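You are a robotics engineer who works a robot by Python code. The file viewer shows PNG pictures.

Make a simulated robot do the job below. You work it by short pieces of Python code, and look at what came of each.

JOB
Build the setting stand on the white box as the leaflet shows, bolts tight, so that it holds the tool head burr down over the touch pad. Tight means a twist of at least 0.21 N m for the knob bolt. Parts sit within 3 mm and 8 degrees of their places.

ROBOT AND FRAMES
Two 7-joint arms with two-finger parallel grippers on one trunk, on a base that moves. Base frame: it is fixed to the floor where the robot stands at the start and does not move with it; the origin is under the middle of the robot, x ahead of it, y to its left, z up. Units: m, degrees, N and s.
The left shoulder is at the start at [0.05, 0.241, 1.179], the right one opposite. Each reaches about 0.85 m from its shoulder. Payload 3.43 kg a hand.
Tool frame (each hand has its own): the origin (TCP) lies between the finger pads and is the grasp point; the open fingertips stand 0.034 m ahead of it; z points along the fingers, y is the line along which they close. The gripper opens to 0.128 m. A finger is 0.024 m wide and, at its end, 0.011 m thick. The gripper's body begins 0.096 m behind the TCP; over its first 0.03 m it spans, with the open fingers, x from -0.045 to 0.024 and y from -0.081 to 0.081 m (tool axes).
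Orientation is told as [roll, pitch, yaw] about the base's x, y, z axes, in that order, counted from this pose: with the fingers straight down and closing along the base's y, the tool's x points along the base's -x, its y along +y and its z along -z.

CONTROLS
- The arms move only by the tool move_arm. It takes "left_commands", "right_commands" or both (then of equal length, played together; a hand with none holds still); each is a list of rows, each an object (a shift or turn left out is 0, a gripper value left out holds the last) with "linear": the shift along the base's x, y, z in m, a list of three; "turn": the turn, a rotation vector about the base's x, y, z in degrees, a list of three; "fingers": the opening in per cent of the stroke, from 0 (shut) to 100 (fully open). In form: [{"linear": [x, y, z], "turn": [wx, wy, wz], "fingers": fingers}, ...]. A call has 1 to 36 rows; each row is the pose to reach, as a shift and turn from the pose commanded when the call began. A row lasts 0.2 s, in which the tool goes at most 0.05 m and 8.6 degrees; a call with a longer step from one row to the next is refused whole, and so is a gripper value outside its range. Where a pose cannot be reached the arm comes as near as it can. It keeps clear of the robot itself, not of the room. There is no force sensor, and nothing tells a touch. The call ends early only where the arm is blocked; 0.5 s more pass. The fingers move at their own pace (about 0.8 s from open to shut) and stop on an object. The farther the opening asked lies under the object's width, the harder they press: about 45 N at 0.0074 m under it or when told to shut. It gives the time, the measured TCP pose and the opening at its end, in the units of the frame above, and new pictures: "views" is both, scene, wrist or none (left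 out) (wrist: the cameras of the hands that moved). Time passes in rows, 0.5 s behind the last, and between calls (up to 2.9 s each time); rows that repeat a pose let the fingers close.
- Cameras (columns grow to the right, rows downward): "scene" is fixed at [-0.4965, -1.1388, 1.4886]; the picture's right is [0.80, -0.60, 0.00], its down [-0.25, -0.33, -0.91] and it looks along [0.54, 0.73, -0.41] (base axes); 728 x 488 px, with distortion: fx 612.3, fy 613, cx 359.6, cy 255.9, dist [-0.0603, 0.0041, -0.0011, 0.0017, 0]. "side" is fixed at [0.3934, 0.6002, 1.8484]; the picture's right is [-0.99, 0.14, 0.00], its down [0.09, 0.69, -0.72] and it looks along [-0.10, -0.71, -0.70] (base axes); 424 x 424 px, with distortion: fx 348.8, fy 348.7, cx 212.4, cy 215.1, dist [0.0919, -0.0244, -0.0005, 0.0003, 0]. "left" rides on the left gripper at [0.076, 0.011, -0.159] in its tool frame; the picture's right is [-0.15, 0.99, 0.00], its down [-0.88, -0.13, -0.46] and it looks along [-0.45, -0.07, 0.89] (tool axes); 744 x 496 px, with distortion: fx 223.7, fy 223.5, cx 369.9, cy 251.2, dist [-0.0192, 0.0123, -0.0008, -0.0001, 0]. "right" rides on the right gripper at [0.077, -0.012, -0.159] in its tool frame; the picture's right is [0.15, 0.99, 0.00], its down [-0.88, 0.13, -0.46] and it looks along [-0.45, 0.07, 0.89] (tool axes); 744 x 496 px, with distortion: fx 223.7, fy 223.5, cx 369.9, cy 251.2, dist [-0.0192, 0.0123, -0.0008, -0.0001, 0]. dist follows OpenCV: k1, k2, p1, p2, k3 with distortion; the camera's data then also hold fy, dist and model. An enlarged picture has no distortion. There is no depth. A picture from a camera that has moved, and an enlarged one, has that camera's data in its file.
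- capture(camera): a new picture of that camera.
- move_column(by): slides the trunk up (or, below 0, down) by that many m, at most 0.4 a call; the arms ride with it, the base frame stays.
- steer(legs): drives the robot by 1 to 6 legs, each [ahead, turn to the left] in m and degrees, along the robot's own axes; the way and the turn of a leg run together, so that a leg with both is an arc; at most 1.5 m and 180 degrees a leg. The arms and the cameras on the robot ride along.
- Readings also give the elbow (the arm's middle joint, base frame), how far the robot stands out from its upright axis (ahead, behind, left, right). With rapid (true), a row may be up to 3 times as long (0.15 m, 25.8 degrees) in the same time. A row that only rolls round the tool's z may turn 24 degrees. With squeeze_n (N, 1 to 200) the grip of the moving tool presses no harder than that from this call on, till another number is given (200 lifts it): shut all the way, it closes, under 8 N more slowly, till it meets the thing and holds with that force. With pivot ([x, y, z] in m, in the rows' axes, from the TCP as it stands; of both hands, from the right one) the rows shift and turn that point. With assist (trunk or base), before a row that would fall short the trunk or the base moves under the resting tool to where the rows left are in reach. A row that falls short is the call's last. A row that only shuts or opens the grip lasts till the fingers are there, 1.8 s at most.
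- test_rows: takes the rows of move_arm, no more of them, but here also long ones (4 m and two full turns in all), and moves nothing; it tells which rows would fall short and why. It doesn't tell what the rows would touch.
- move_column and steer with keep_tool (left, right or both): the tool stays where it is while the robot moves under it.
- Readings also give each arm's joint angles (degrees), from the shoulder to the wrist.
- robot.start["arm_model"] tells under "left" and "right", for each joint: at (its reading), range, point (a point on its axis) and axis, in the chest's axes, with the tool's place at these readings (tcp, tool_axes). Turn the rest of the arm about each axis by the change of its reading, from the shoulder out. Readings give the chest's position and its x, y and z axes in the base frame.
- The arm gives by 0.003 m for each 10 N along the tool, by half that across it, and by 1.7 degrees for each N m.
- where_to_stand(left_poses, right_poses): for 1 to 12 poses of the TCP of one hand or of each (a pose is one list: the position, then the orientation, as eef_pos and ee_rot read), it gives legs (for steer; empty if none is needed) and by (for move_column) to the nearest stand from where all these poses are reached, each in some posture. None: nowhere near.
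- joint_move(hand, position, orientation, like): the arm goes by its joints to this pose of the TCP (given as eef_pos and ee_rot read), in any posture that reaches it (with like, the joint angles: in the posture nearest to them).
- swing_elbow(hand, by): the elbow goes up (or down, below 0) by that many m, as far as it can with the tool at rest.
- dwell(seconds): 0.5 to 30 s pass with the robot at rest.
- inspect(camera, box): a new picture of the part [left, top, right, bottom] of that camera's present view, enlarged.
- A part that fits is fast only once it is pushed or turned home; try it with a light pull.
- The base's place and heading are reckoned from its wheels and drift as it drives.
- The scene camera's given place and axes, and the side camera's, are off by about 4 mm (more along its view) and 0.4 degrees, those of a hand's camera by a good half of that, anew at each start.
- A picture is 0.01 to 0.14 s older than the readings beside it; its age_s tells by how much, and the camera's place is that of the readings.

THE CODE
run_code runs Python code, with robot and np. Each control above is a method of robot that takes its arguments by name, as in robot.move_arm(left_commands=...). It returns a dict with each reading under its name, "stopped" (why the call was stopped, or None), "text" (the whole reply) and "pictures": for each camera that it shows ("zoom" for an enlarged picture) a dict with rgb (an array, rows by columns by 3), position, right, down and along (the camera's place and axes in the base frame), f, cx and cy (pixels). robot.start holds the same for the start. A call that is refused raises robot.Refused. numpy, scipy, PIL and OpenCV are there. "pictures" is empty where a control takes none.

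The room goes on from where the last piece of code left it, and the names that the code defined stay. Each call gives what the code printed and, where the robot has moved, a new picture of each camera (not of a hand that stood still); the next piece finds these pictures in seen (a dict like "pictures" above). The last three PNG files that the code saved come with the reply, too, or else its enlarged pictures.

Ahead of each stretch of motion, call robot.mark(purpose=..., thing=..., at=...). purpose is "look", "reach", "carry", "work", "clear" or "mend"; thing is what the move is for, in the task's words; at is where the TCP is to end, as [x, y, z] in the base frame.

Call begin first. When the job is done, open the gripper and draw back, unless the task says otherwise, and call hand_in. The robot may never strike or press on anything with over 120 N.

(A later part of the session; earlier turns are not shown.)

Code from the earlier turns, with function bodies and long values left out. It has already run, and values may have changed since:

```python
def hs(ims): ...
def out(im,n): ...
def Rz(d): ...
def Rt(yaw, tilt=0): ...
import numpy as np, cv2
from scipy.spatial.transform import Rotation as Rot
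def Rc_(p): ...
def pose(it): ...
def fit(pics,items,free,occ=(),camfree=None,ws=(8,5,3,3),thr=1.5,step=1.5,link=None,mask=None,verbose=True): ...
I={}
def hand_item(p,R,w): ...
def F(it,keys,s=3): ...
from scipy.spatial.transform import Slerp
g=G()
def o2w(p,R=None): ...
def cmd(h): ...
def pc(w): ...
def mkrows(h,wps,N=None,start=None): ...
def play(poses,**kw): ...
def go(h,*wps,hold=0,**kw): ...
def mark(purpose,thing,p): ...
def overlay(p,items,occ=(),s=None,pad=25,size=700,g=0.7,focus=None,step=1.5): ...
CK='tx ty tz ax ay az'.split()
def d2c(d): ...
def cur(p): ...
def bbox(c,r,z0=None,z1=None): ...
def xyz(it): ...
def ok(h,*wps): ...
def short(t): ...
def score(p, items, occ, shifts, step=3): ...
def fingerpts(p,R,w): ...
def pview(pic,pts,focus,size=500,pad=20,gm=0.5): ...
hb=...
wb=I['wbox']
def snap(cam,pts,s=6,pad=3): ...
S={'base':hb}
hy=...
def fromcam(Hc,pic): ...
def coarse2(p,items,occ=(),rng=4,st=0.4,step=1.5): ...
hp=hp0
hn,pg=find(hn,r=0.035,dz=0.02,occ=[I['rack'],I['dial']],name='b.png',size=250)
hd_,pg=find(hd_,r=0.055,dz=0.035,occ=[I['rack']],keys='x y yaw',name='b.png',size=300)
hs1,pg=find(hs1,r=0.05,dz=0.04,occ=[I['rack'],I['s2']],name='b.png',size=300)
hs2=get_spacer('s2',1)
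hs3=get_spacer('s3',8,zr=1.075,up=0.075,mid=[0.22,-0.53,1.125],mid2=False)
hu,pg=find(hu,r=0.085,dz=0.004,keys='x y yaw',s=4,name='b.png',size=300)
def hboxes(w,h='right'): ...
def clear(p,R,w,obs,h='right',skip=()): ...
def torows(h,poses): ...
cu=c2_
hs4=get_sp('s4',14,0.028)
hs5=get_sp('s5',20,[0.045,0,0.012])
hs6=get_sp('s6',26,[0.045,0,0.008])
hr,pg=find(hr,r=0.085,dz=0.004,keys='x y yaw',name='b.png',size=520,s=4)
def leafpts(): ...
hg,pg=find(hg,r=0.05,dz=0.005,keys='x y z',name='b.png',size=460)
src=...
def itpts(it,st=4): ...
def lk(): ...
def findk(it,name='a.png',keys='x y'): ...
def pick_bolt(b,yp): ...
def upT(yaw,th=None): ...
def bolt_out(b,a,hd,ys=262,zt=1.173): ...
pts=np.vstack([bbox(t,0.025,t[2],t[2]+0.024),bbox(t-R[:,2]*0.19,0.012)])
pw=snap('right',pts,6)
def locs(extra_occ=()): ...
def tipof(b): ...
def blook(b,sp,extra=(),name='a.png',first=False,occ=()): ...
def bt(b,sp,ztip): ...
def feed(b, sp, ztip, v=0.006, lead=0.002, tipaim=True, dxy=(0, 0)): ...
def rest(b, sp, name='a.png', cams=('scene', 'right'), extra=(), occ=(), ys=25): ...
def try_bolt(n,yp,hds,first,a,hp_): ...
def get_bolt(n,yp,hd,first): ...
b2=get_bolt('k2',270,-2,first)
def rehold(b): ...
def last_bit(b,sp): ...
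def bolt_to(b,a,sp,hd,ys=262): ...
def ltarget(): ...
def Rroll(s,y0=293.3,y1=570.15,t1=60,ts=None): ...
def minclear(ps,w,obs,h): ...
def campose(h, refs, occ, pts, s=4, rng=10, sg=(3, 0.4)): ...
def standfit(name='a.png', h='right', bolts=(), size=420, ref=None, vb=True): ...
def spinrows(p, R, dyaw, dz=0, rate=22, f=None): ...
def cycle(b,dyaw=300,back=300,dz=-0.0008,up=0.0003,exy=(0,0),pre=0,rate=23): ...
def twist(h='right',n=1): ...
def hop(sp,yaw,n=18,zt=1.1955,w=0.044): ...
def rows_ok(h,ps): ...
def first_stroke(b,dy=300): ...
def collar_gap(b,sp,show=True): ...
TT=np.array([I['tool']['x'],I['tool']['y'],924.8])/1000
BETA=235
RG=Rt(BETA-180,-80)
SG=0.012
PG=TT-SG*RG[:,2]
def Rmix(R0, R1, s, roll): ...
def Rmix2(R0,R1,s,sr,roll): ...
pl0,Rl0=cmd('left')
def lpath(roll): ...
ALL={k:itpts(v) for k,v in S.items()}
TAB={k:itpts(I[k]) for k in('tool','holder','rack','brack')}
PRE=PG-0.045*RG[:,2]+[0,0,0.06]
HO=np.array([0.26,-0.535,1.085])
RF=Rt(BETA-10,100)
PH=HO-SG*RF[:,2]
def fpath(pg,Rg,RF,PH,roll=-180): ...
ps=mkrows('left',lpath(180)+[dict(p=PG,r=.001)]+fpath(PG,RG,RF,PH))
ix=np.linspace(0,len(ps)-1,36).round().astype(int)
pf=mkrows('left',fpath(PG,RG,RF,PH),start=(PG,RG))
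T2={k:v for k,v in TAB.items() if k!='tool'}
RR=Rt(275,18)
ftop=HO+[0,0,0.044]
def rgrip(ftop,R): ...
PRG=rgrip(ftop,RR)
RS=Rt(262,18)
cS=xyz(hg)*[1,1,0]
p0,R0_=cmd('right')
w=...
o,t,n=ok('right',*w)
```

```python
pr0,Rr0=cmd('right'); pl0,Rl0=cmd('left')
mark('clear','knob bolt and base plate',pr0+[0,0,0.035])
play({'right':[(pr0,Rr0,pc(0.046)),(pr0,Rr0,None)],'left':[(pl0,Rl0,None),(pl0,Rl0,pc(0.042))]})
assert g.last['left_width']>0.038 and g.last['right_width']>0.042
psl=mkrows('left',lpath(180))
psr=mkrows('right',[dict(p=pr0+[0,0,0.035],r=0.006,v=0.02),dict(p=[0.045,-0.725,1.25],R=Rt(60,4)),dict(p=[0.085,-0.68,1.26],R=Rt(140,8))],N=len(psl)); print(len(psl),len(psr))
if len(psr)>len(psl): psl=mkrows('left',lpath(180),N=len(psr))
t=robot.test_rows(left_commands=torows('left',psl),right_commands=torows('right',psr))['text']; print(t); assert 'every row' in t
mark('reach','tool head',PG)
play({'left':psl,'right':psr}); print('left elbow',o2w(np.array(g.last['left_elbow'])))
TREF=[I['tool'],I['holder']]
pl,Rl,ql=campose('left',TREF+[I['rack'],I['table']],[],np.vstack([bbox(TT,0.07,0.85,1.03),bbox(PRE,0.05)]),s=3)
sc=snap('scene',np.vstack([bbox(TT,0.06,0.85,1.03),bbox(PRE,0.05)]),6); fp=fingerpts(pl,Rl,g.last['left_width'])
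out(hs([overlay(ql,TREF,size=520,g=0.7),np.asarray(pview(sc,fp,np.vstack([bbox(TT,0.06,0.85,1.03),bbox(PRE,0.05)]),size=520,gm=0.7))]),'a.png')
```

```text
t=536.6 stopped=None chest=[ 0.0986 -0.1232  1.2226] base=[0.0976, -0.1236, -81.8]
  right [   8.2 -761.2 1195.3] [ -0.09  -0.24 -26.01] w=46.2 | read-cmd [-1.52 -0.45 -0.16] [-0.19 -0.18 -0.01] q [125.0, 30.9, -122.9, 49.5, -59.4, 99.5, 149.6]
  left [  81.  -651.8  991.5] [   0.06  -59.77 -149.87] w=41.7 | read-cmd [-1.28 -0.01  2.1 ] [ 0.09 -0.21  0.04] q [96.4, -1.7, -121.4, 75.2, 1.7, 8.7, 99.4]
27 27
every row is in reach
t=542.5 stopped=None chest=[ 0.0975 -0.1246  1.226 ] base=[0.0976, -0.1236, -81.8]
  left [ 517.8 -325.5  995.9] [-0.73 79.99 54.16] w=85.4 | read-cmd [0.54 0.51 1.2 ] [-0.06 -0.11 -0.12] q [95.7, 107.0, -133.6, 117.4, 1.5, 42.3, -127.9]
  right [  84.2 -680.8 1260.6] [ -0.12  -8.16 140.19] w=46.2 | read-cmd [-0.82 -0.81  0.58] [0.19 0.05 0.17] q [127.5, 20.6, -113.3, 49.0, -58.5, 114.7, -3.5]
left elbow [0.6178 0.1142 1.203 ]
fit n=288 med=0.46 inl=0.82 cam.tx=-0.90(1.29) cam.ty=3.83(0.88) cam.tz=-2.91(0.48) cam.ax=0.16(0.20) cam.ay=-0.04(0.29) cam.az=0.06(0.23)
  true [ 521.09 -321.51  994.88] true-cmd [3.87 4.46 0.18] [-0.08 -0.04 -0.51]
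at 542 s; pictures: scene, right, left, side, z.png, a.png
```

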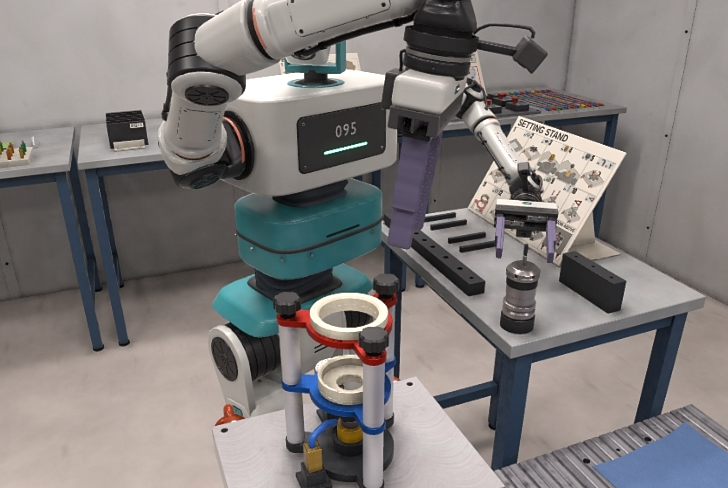

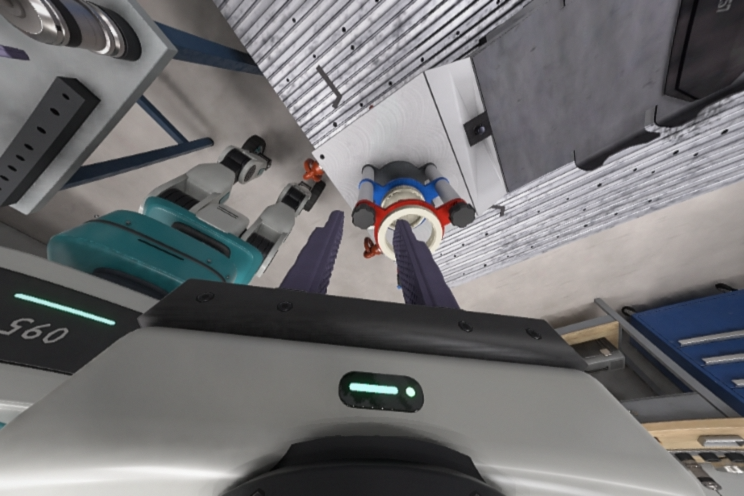

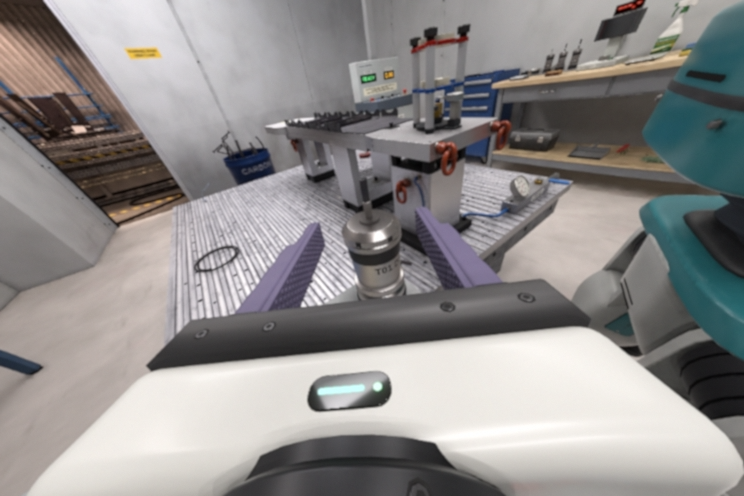

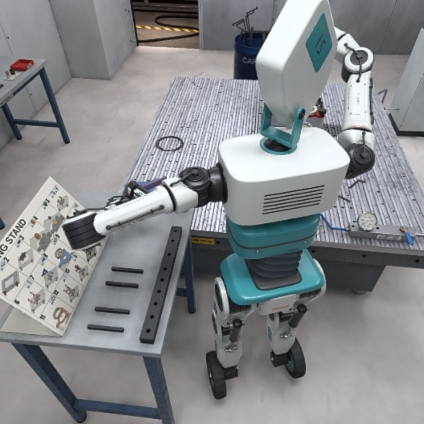

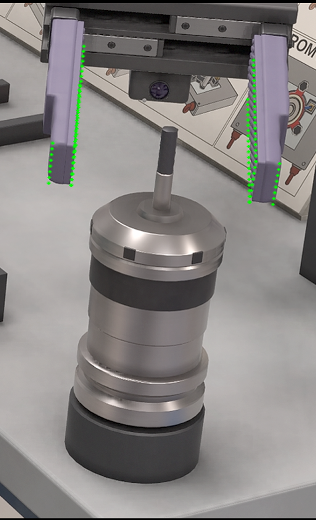

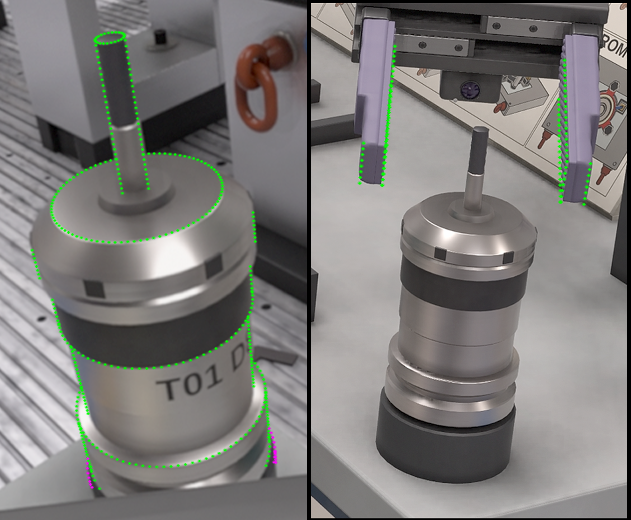

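```python
offL=(pl-cmd('left')[0]); al=RG[:,2]*[1,1,0]; al/=np.linalg.norm(al); offL=offL-0.4*(offL@al)*al; print(offL*1000)
w=[dict(p=PG-offL+[0,0,0.006]-0.008*RG[:,2],R=RG,v=0.025,r=0.005),dict(p=PG-offL,v=0.01)]
print(minclear(mkrows('left',w),0.085,TAB,'left')); o,t,n=ok('left',*w); assert o,t
go('left',*w); print('left elbow',o2w(np.array(g.last['left_elbow'])))
pl,Rl,ql=campose('left',TREF,[],np.vstack([bbox(TT,0.06,0.87,1.03),bbox(PG,0.05)]),s=3,rng=6)
print('tool waist in hand',Rl.T@(TT-pl)*1000)
sc=snap('scene',np.vstack([bbox(TT,0.06,0.85,1.03),bbox(PG,0.05)]),6); fp=fingerpts(pl,Rl,g.last['left_width'])
out(hs([overlay(ql,TREF,size=520,g=0.7),overlay(sc,TREF,size=520,g=0.7),np.asarray(pview(sc,fp,np.vstack([bbox(TT,0.06,0.85,1.03)]),size=520,gm=0.7))]),'a.png')
```

```text
[2.518  2.5375 0.1819]
[(14.5, 'tool', 'f-'), (10.9, 'tool', 'f-'), (11.9, 'tool', 'f-'), (12.5, 'tool', 'f-'), (12.8, 'tool', 'f-')]
t=543.9 stopped=None chest=[ 0.0985 -0.1248  1.2201] base=[0.0976, -0.1236, -81.8]
  left [ 488.8 -364.4  929.1] [ 0.07 79.89 54.66] w=85.4 | read-cmd [-0.47  0.42  2.39] [ 0.1  -0.05 -0.41] q [88.9, 85.0, -143.6, 111.3, 36.8, 41.9, -163.3]
left elbow [0.6609 0.0064 1.2051]
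fit n=287 med=0.44 inl=0.86 cam.tx=0.29(1.02) cam.ty=4.26(0.47) cam.tz=-3.07(0.16) cam.ax=0.20(0.15) cam.ay=0.00(0.30) cam.az=-0.04(0.23)
  true [ 492.21 -360.96  927.52] true-cmd [2.92 3.85 0.82] [-0.02  0.11 -0.39]
tool waist in hand [-0.4223 -0.5156 13.3922]
at 544 s; pictures: scene, left, side, z.png, a.png
```

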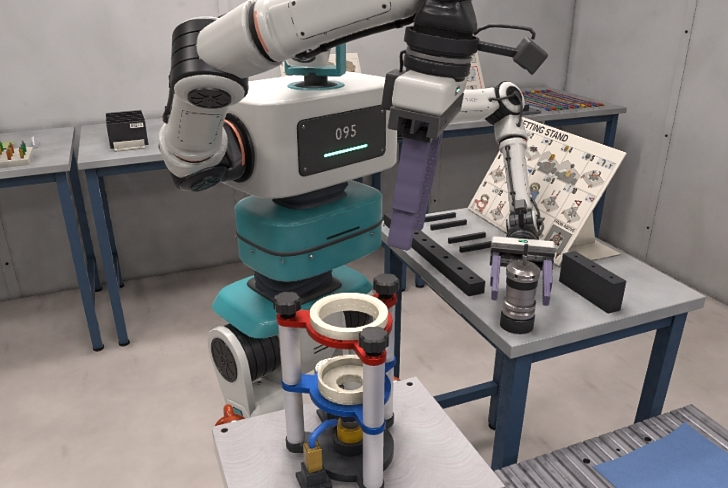

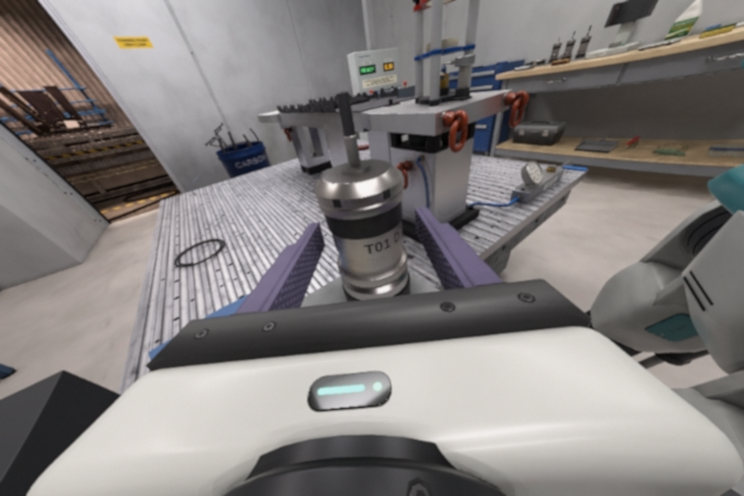

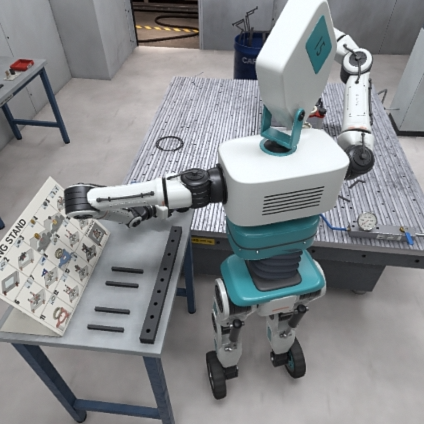

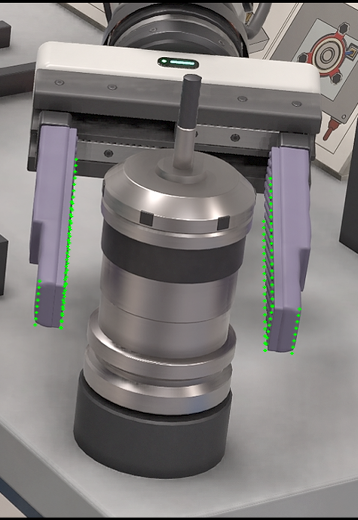

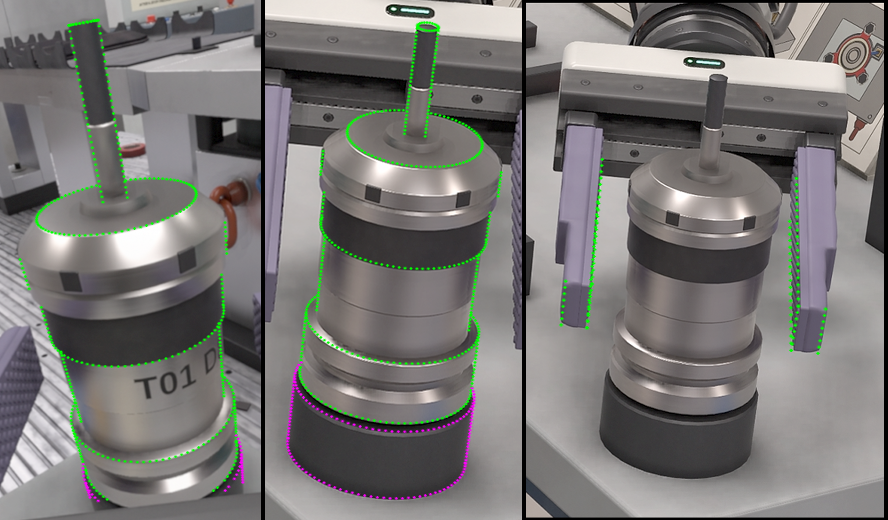

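```python
p0,R0_=cmd('left'); play({'left':[(p0,R0_,0)]}); assert 0.05<g.last['left_width']<0.058
pl,Rl,ql=campose('left',TREF,[],np.vstack([bbox(TT,0.06,0.87,1.03),bbox(PG,0.05)]),s=3,rng=3)
tl_=dict(I['tool']); HL=(Rl.T@(xyz(tl_)-pl),Rl.T@pose(tl_)[1]); offL=pl-cmd('left')[0]; print(HL[0]*1000)
mark('carry','tool head',PH)
go('left',dict(p=p0+[0,0,0.04],v=0.008))
def tool_at(p,R,H):
    y=dict(I['tool']); y['R0']=R@H[1]; t=p+R@H[0]; y.update(x=t[0]*1000,y=t[1]*1000,z=t[2]*1000,rx=0,ry=0,yaw=0); return y
y=tool_at(cmd('left')[0]+offL,Rl,HL); z0=y['z']
sc=snap('scene',bbox(TT,0.06,0.85,1.07),6); sc['occ']=[hand_item(cmd('left')[0]+offL,Rl,g.last['left_width'])]; ho=dict(I['holder'])
zs=np.arange(-10,3,0.4); y['z']+=float(zs[score(sc,[y],[ho],[(0,0,z) for z in zs],1.5).argmax()])
fit([sc],[y,ho],F(y,'x y',.7)+F(y,'z',2)+F(y,'rx ry',.5)+F(y,'rs ls',2)+F(ho,'x y',.7)+F(ho,'z',1),ws=(6,4,3,2)); print('sag+slip',y['z']-z0)
out(hs([overlay(sc,[y,ho],size=560,g=0.7),np.asarray(pview(sc,None,bbox(TT,0.04,0.86,0.95),size=560,gm=0.6))]),'a.png')
```

```text
t=545.1 stopped=None chest=[ 0.0985 -0.1248  1.2201] base=[0.0976, -0.1236, -81.8]
  left [ 488.7 -364.6  929.4] [-0.03 79.89 54.66] w=56.2 | read-cmd [-0.62  0.18  2.69] [ 0.09 -0.07 -0.31] q [88.8, 85.1, -143.5, 111.4, 36.9, 41.8, -163.3]
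fit n=264 med=0.44 inl=0.88 cam.tx=0.17(1.02) cam.ty=4.27(0.49) cam.tz=-2.85(0.17) cam.ax=0.21(0.16) cam.ay=0.01(0.30) cam.az=-0.08(0.23)
  true [ 492.14 -361.41  927.75] true-cmd [2.85 3.4  1.04] [-0.02  0.15 -0.32]
[-44.2052  -0.3788  20.6157]
t=547.4 stopped=None chest=[ 0.0994 -0.1258  1.2248] base=[0.0976, -0.1236, -81.8]
  left [ 489.9 -364.7  968.4] [-0.12 79.69 54.77] w=56.1 | read-cmd [0.61 0.07 1.69] [ 0.24 -0.2  -0.11] q [91.9, 93.4, -137.7, 117.1, 23.4, 35.9, -148.9]
fit n=535 med=0.28 inl=0.87 tool.x=485.11(0.39) tool.y=-371.89(0.48) tool.z=919.56(0.36) tool.rx=0.13(0.17) tool.ry=-0.03(0.14) tool.rs=17.98(0.16) tool.ls=24.90(0.26) holder.x=484.76(0.40) holder.y=-371.99(0.50) holder.z=848.98(0.39)
sag+slip -1.0931124168522501
at 547 s; pictures: scene, left, side, z.png, a.png
```

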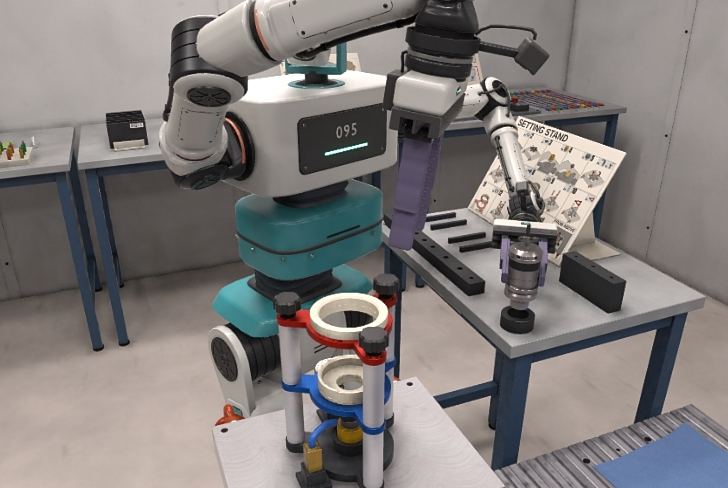

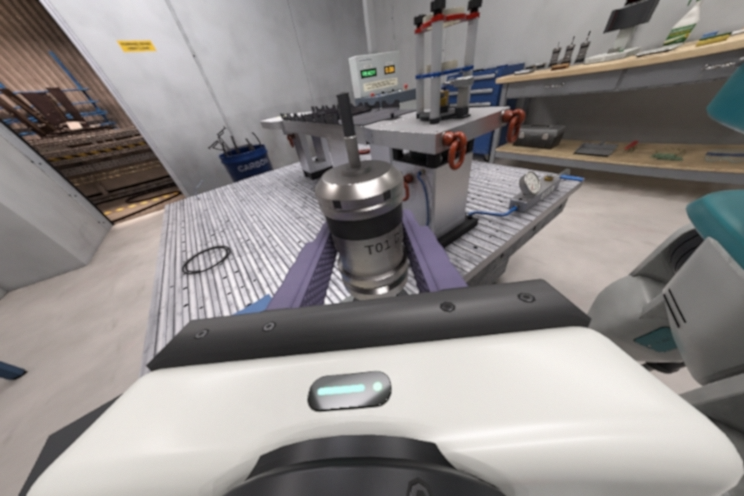

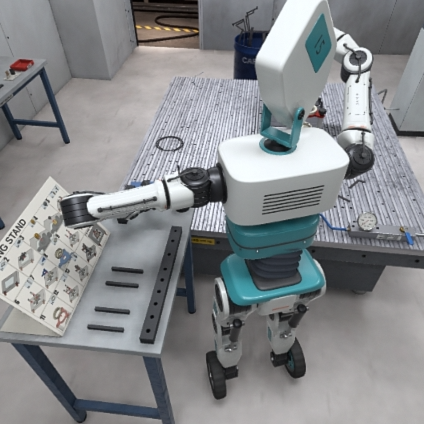

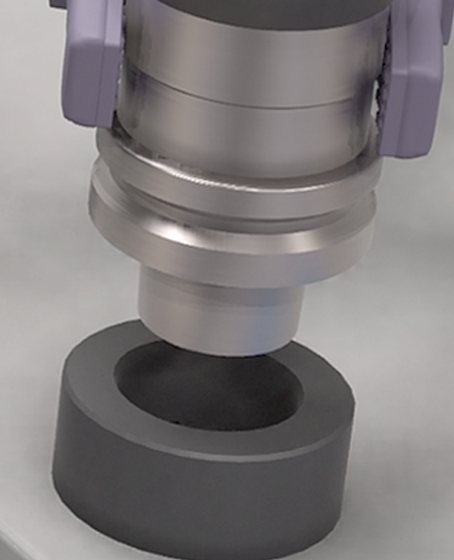

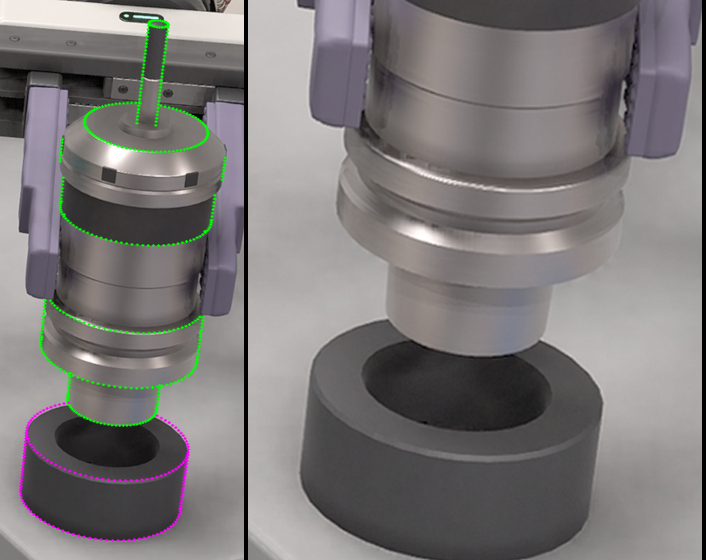

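```python
I['tool'].update(rs=18.0,ls=25.0)
HL=(Rl.T@(xyz(y)-(cmd('left')[0]+offL+[0,0,-0.0005])),HL[1])
pl0,Rl0=cmd('left'); pr0,Rr0=cmd('right')
wl=[dict(p=pl0+[-0.012,-0.010,0.08],R=Rmix2(Rl0,RF,0.05,0.04,-180),r=0.04,v=0.03),dict(p=[0.385,-0.44,1.085],R=Rmix2(Rl0,RF,0.5,0.5,-180),r=0.05,v=0.04),dict(p=PH,R=RF,v=0.04)]
psl=mkrows('left',wl)
psr=mkrows('right',[dict(p=[0.18,-0.60,1.255],R=Rt(215,14),f=pc(0.056),r=0.05),dict(p=PRG+[0,0,0.06],R=RR)],N=len(psl)); print(len(psl),len(psr))
# room between the tool head, the hands and the things around
T2={k:v for k,v in TAB.items() if k in('holder','brack','table')}; mins=[]
for (p,R,_),(p2,R2,_) in zip(psl,psr):
    P=itpts(tool_at(p,R,HL),6); dT=min(np.linalg.norm(P[::7,None]-Q[None,::5],axis=2).min() for Q in T2.values())*1000
    LB=np.array([[x,y_,z] for lo,hi in hboxes(0.056,'left').values() for x in np.linspace(lo[0],hi[0],4) for y_ in np.linspace(lo[1],hi[1],5) for z in np.linspace(lo[2],hi[2],4)])/1000@R.T+p
    c=clear(p2,R2,0.056,{'tool':P,'left':LB}); mins.append((round(dT),c['tool'][0],c['left'][0]))
print(mins); assert min(min(m) for m in mins[1:])>14
t=robot.test_rows(left_commands=torows('left',psl),right_commands=torows('right',psr))['text']; print(t); assert 'every row' in t
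play({'left':psl,'right':psr})
```

```text
30 30
[(28, 470.6, 486.9), (54, 452.2, 465.5), (83, 430.5, 439.6), (98, 412.2, 417.2), (102, 398.1, 399.7), (108, 384.5, 382.8), (116, 371.7, 366.5), (127, 359.0, 350.9), (139, 345.4, 335.9), (149, 329.2, 321.7), (159, 312.1, 307.8), (170, 294.7, 293.0), (181, 277.8, 278.7), (190, 261.2, 265.0), (193, 245.0, 251.8), (194, 229.2, 238.2), (195, 213.3, 223.7), (196, 196.5, 203.6), (198, 178.9, 183.4), (202, 158.3, 163.1), (201, 138.2, 143.7), (199, 118.7, 125.7), (198, 100.0, 109.8), (200, 83.3, 96.9), (205, 64.4, 88.4), (211, 48.6, 85.4), (220, 38.4, 88.4), (230, 35.6, 93.2), (239, 36.4, 91.8), (243, 36.8, 90.1)]
every row is in reach
t=554.4 stopped=None chest=[ 0.0979 -0.1266  1.2259] base=[0.0976, -0.1236, -81.8]
  left [ 266.3 -525.3 1081.9] [179.98 -80.32  45.31] w=56.1 | read-cmd [-2.07  1.38 -1.05] [ 0.22 -0.23  0.29] q [73.3, 48.5, -107.4, 117.1, 82.5, 31.6, -16.4]
  right [ 258.6 -530.4 1228.2] [ -0.26 -17.82 -85.02] w=56.2 | read-cmd [-0.77 -2.04  1.39] [ 0.16  0.26 -0.1 ] q [132.4, 11.9, -99.2, 88.8, -66.6, 92.1, -90.5]
at 554 s; pictures: scene, right, left, side
```

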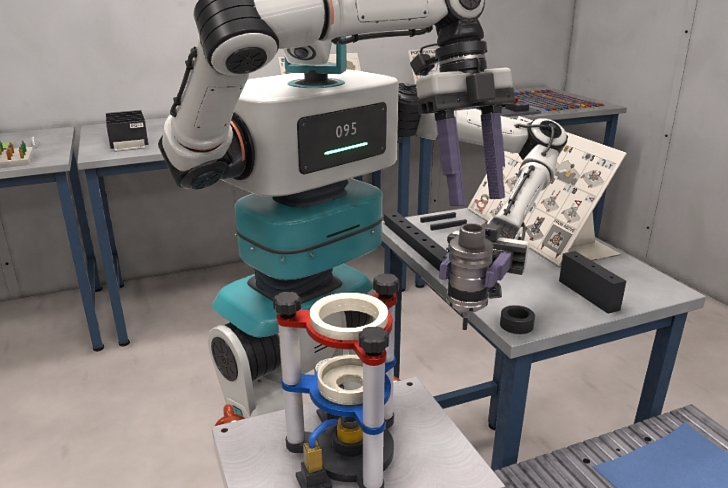

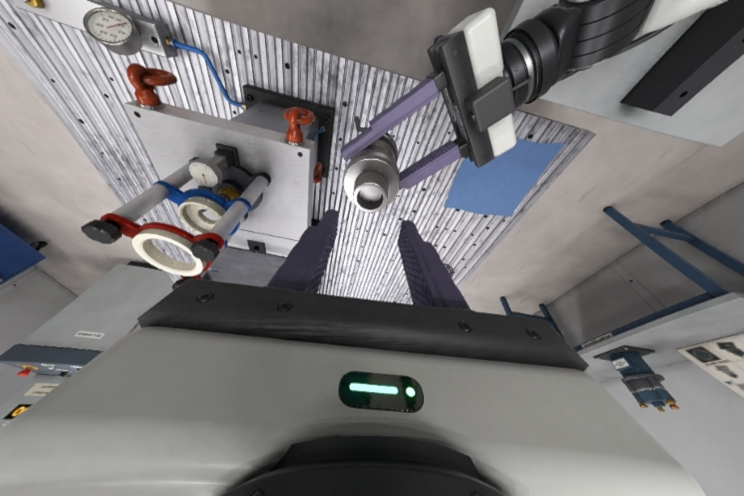

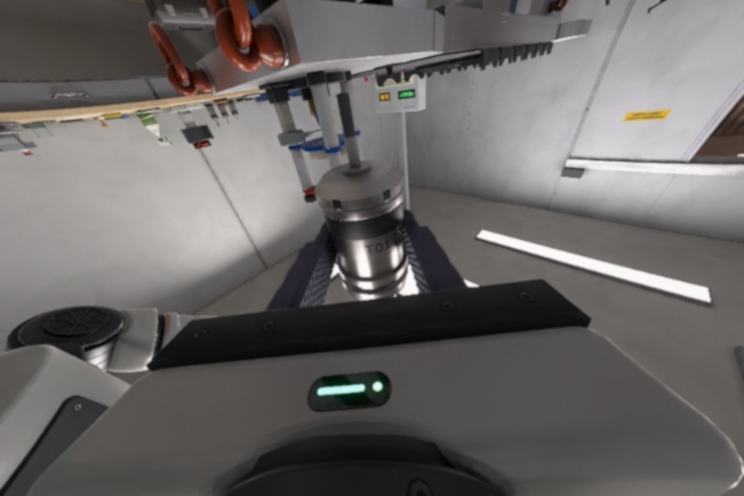

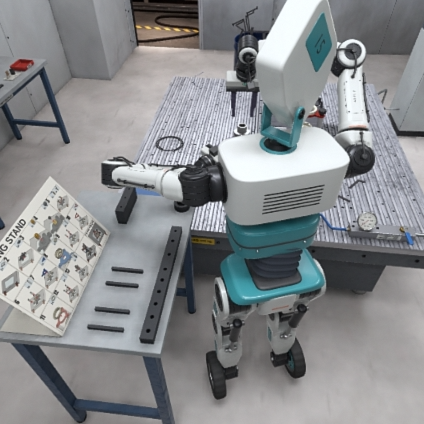

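```python
src=src.replace("    if k=='box':","    if k=='tool2': return [('t',0,0,d['rt'],d['ri'],d['ls']-3,d['ls'],'OI'),('t',0,0,d['rs'],d['ri'],0,d['ls']-3,'s'),('t',0,0,d['R1']-d['c'],0,-d['c'],0,'O'),('t',0,0,d['R1'],0,-d['z0'],-d['c'],'Os'),('t',0,0,d['R1']-2.5,0,-d['z1']+6,-d['z0'],''),('t',0,0,d['R1'],0,-d['z1'],-d['z1']+6,'o'),('t',0,0,d['R2'],0,-d['z3'],-d['z1'],'s'),('t',0,0,d['R3'],0,-d['z4'],-d['z3'],'Os'),('t',0,0,d['Rn'],0,-d['z5'],-d['z4'],'os'),('t',0,0,d['rn'],0,-d['zn'],-d['z5'],''),('t',0,0,d['rb'],0,-d['zt'],-d['zn'],'os')]\n    if k=='box':"); exec(src)
y=tool_at(*[a+b for a,b in zip(cmd('left'),(np.array([0.001,0.002,0]),0))],HL); t,R=pose(y); print(t,R[:,2])
T_={k:v for k,v in I['tool'].items() if k not in('k','x','y','z')}
ht=dict(T_,k='tool2',n='tool',x=t[0]*1000,y=t[1]*1000,z=t[2]*1000,rx=0,ry=0,yaw=0,rt=17.3,ri=13,c=0.8,z0=9)
pts=bbox(t,0.045,t[2]-0.155,t[2]+0.035); sc=snap('scene',pts,6); pw=snap('right',pts,6)
out(hs([np.asarray(pview(sc,None,bbox(t,0.035,t[2]-0.15,t[2]+0.03),size=760,gm=0.7)),overlay(sc,[ht],size=760,g=0.7),np.asarray(pview(pw,None,bbox(t,0.035,t[2]-0.06,t[2]+0.03),size=520,gm=0.9))]),'a.png')
```

```text
[ 0.2602 -0.5332  1.1306] [ 0.     -0.0026 -1.    ]
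Traceback (most recent call last):
  File "code188", line 5, in <module>
    pts=bbox(t,0.045,t[2]-0.155,t[2]+0.035); sc=snap('scene',pts,6); pw=snap('right',pts,6)
                                                ~~~~^^^^^^^^^^^^^^^
  File "code53", line 9, in snap
    uv=proj(rawcam(cam),pts); W,H_=SZ[cam]; a=np.clip(uv.min(0)-pad,0,[W-5,H_-5]); b=np.clip(uv.max(0)+pad,a+5,[W,H_])
            ~~~~~~^^^^^
  File "code24", line 43, in rawcam
    else: q['position']=T_(q['position']); Rc=RT.T@Rcam(S0[cam])
                        ~~^^^^^^^^^^^^^^^
TypeError: 'dict' object is not callable
at 554 s; pictures: none, as the robot has not moved
```

```python
import linecache
for k,v in list(linecache.cache.items()):
    if k.startswith('code'):
        for l in v[2]:
            if l.startswith('def T_(') or l.startswith('T_=lambda'): print(k,l); exec(l)
print(T_)
pts=bbox(t,0.045,t[2]-0.155,t[2]+0.035); sc=snap('scene',pts,6); pw=snap('right',pts,6)
out(hs([np.asarray(pview(sc,None,bbox(t,0.035,t[2]-0.15,t[2]+0.03),size=760,gm=0.7)),overlay(sc,[ht],size=760,g=0.7),np.asarray(pview(pw,None,bbox(t,0.035,t[2]-0.06,t[2]+0.03),size=520,gm=0.9))]),'a.png')
```

```text
code14 def T_(X): return np.asarray(X)@RT   # world -> table axes

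<function T_ at 0x7ff276478540>
at 554 s; pictures: z.png, a.png
```

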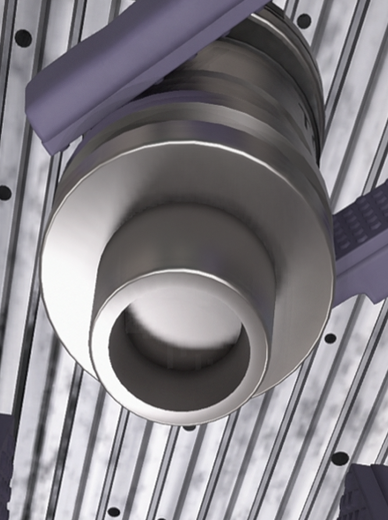

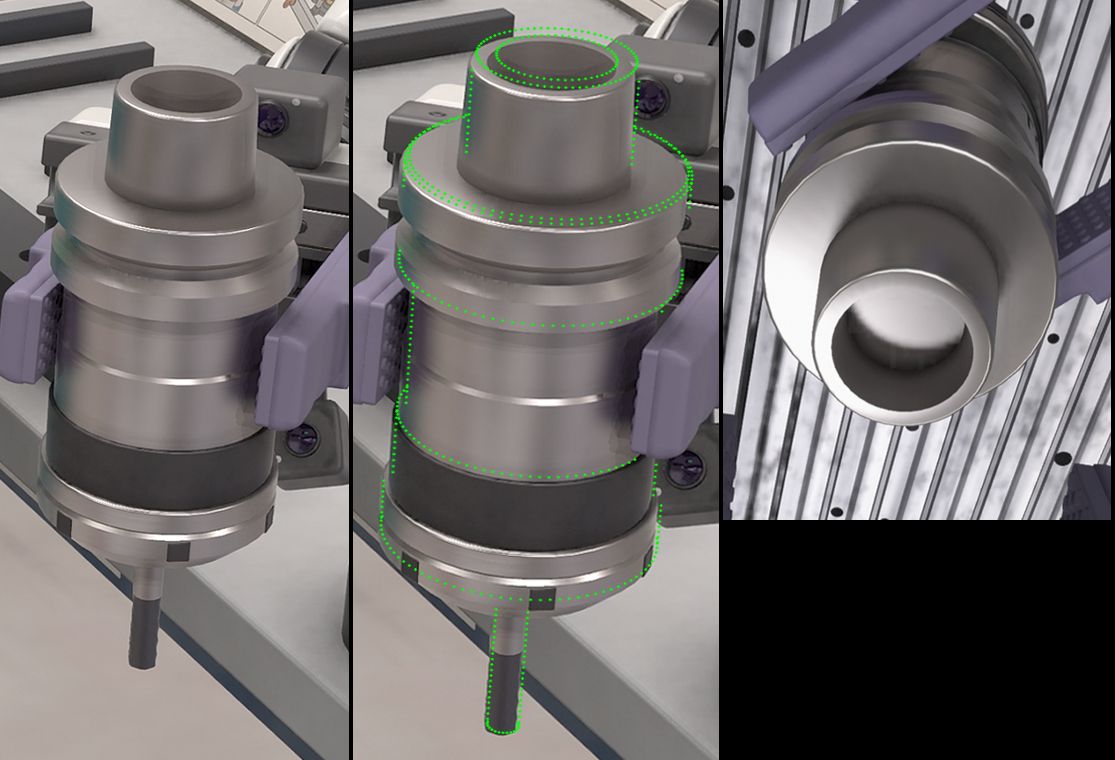

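```python
def toolfit(ht,dims='',name='a.png',sg=2.0,sr=0.5):
    t=xyz(ht); c=xyz(hb); sc=snap('scene',bbox(t,0.045,t[2]-0.155,t[2]+0.04),6)
    p=snap('right',np.vstack([bbox(c,0.15,0.955,0.97),bbox(c,0.09,1.13,1.19),bbox(t,0.045,t[2]-0.155,t[2]+0.04)]),4); c0=cur(p); h0=c0['occ'][0]; hrel=(Rc_(c0).T@(xyz(h0)-c0['position']),Rc_(c0).T@h0['R0'])
    q=dict(p); q.pop('tcp'); hi=dict(h0); lh=sc['occ'][0]; q['occ']=[hi,lh]; sc['occ']=[hi,lh]; A=dict(k='cal',n='cam',**{k:0 for k in CK})
    def link():
        q['adj']=d2c(A); t_,Rp=fromcam(hrel,q); hi.update(x=t_[0]*1000,y=t_[1]*1000,z=t_[2]*1000,R0=Rp)
    link(); refs=[hr,hg,hu,hb,wb,hs1,hs4,hs5,hs6]; oc=[hp,hn,hd_,hy,cu,hs2,hs3]+g.inb
    sh=coarse2(q,[hr,hg,wb],oc,5,0.5,3); A.update(zip(CK[:3],Rc_(cur(q)).T@(-sh))); link()
    fit([q],refs,F(A,'tx ty tz',2)+F(A,'ax ay az',.25),occ=oc+[ht],link=link,ws=(8,5,3),step=3,verbose=False)
    sh=[(a,b,c_) for a in np.arange(-4,4.1,1) for b in np.arange(-4,4.1,1) for c_ in np.arange(-4,4.1,1)]
    s_=score(sc,[ht],[],sh,2)+score(q,[ht],[],sh,2); d=sh[int(s_.argmax())]; ht['x']+=d[0]; ht['y']+=d[1]; ht['z']+=d[2]
    sc['only']=[ht]
    fit([sc,q],refs+[ht],F(A,'tx ty tz',2)+F(A,'ax ay az',.25)+F(ht,'x y z',sg)+F(ht,'rx ry',sr)+F(ht,dims,.6),occ=oc,link=link,ws=(7,5,3,2),step=2)
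    pt,Rt_=xyz(hi),hi['R0']; g.true=(pt,Rt_); g.view=(sc,q); print('  hand true',(pt*1000).round(2),'true-cmd',((pt-cmd('right')[0])*1000).round(2),Rot.from_matrix(Rt_@cmd('right')[1].T).as_rotvec(degrees=True).round(2))
    out(hs([overlay(sc,[ht],size=640,g=0.7),overlay(q,[ht],size=520,g=0.9)]),name); return p,q
toolfit(ht); toolfit(ht,'rt ri ls rs R1 c z0 z1 R2 z3 R3 z4 Rn z5 zt rb');
```

```text
fit n=2287 med=0.50 inl=0.83 cam.tx=1.75(0.23) cam.ty=-0.79(0.25) cam.tz=1.07(0.20) cam.ax=-0.04(0.03) cam.ay=-0.06(0.03) cam.az=-0.03(0.03) tool.x=258.32(0.10) tool.y=-534.28(0.16) tool.z=1129.83(0.10) tool.rx=0.52(0.08) tool.ry=-0.47(0.06)
  hand true [ 259.48 -529.41 1225.45] true-cmd [ 0.07 -1.09 -1.32] [ 0.12  0.27 -0.13]
fit n=2362 med=0.44 inl=0.84 cam.tx=1.94(0.23) cam.ty=-0.67(0.24) cam.tz=1.19(0.20) cam.ax=-0.03(0.03) cam.ay=-0.09(0.03) cam.az=-0.01(0.03) tool.x=258.30(0.10) tool.y=-534.34(0.15) tool.z=1129.48(0.11) tool.rx=0.50(0.09) tool.ry=-0.48(0.06) tool.rt=17.16(0.08) tool.ri=13.83(0.09) tool.ls=25.03(0.11) tool.rs=18.35(0.13) tool.R1=31.13(0.06) tool.c=0.08(0.08) tool.z0=9.00(0.60) tool.z1=24.78(0.13) tool.R2=27.54(0.19) tool.z3=62.01(0.17) tool.R3=29.52(0.12) tool.z4=81.00(0.60) tool.Rn=31.38(0.13) tool.z5=93.41(0.24) tool.zt=144.43(0.27) tool.rb=3.63(0.11)
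  hand true [ 259.62 -529.53 1225.44] true-cmd [ 0.21 -1.21 -1.33] [ 0.12  0.28 -0.16]
at 554 s; pictures: a.png
```

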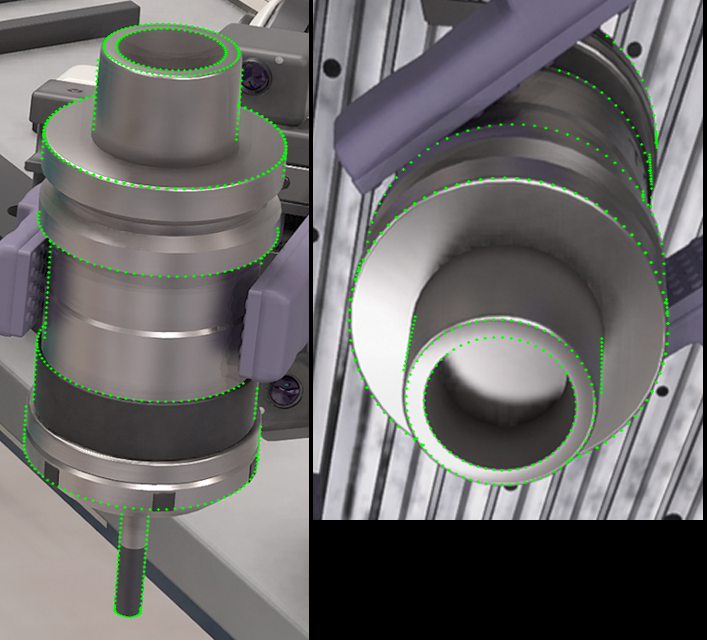

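```python
pt,Rtr=g.true; pc0,Rc0=cmd('right'); t,Rp=pose(ht)
Rw=Rp@RR; Pw=t+Rp[:,2]*0.0044-0.034*Rw[:,2]-0.004*Rw[:,0]
Rcmd=Rw@Rtr.T@Rc0; Pcmd=Pw+(pc0-pt)
mark('reach','tool head',Pcmd)
w=[dict(p=Pcmd+[0,0,0.03],R=Rcmd,v=0.02,r=0.004),dict(p=Pcmd,v=0.01)]; o,tx,n=ok('right',*w); assert o,tx
go('right',*w)
p_,q_=toolfit(ht,sg=0.7,sr=0.3); pt,Rtr=g.true
print('shank axis at fingertip level in hand',Rtr.T@(xyz(ht)+pose(ht)[1][:,2]*0.0044-pt)*1000,' want (4,0,34)')
```

```text
t=555.7 stopped=None chest=[ 0.0979 -0.1263  1.2233] base=[0.0976, -0.1236, -81.8]
  right [ 254.6 -528.4 1169.4] [  0.94 -17.72 -85.52] w=56.2 | read-cmd [-2.54 -1.65  0.53] [-0.02 -0.11 -0.39] q [129.2, 14.0, -102.7, 97.5, -70.4, 84.7, -84.9]
fit n=1857 med=0.43 inl=0.89 cam.tx=2.24(0.22) cam.ty=0.51(0.24) cam.tz=0.51(0.20) cam.ax=0.05(0.03) cam.ay=0.01(0.03) cam.az=0.02(0.03) tool.x=257.95(0.10) tool.y=-534.44(0.15) tool.z=1129.52(0.09) tool.rx=0.52(0.07) tool.ry=-0.53(0.05)
  hand true [ 256.17 -527.66 1167.98] true-cmd [-1.02 -0.88 -0.85] [-0.05 -0.07 -0.34]
shank axis at fingertip level in hand [ 3.7801  0.6551 34.5704]  want (4,0,34)
at 556 s; pictures: scene, right, side, a.png
```

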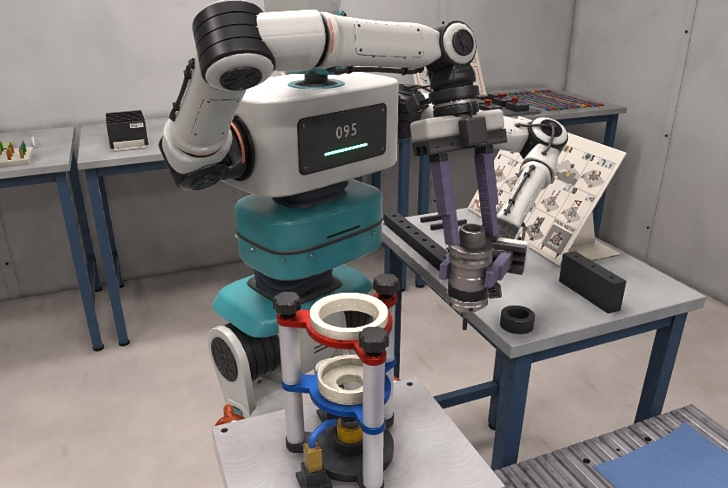

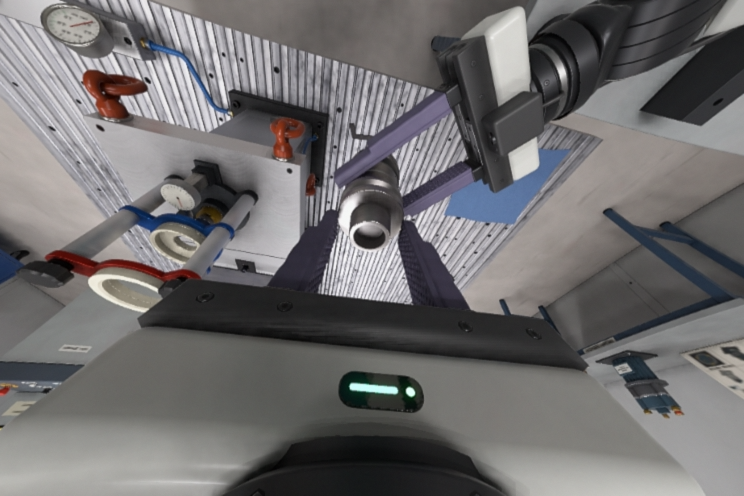

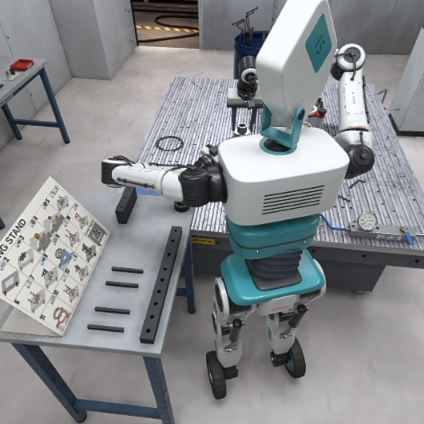

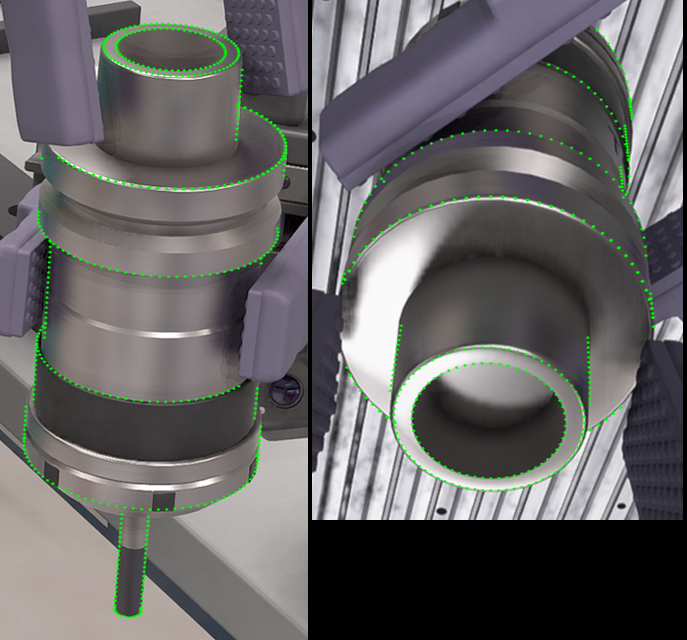

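```python
p0,R0_=cmd('right'); mark('work','tool head (hand-over)',p0)
play({'right':[(p0,R0_,0)]}); assert 0.032<g.last['right_width']<0.039
pl0,Rl0=cmd('left'); play({'left':[(pl0,Rl0,pc(0.0600))]})
z0=ht['z']; p_,q_=toolfit(ht,sg=1.0,sr=0.6); pt,Rtr=g.true
print('drop',ht['z']-z0,'in hand',Rtr.T@(xyz(ht)+pose(ht)[1][:,2]*0.0044-pt)*1000,g.last['right_width'])
```

```text
t=556.9 stopped=None chest=[ 0.0979 -0.1262  1.2233] base=[0.0976, -0.1236, -81.8]
  right [ 254.7 -528.3 1169.8] [  1.04 -17.52 -85.02] w=36.6 | read-cmd [-2.47 -1.53  0.93] [ 0.19 -0.19  0.14] q [129.1, 14.3, -102.5, 97.5, -70.4, 84.6, -85.4]
t=557.8 stopped=None chest=[ 0.098  -0.1261  1.2233] base=[0.0976, -0.1236, -81.8]
  left [ 265.7 -525.5 1088.6] [177.69 -79.62  47.5 ] w=62.1 | read-cmd [-2.63  1.14  5.65] [-0.56 -0.03  0.22] q [74.9, 48.4, -108.3, 117.4, 83.0, 32.4, -16.5]
fit n=1560 med=0.53 inl=0.82 cam.tx=0.46(0.26) cam.ty=0.36(0.28) cam.tz=1.23(0.23) cam.ax=0.00(0.03) cam.ay=0.01(0.04) cam.az=-0.07(0.03) tool.x=257.85(0.13) tool.y=-533.44(0.18) tool.z=1125.72(0.15) tool.rx=0.42(0.12) tool.ry=-0.36(0.09)
  hand true [ 255.78 -527.96 1161.15] true-cmd [-1.41 -1.17 -7.68] [0.36 0.18 0.13]
drop -3.7952089027030524 in hand [ 3.825   1.1836 31.3271] 0.0366
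at 558 s; pictures: scene, right, left, side, a.png
```

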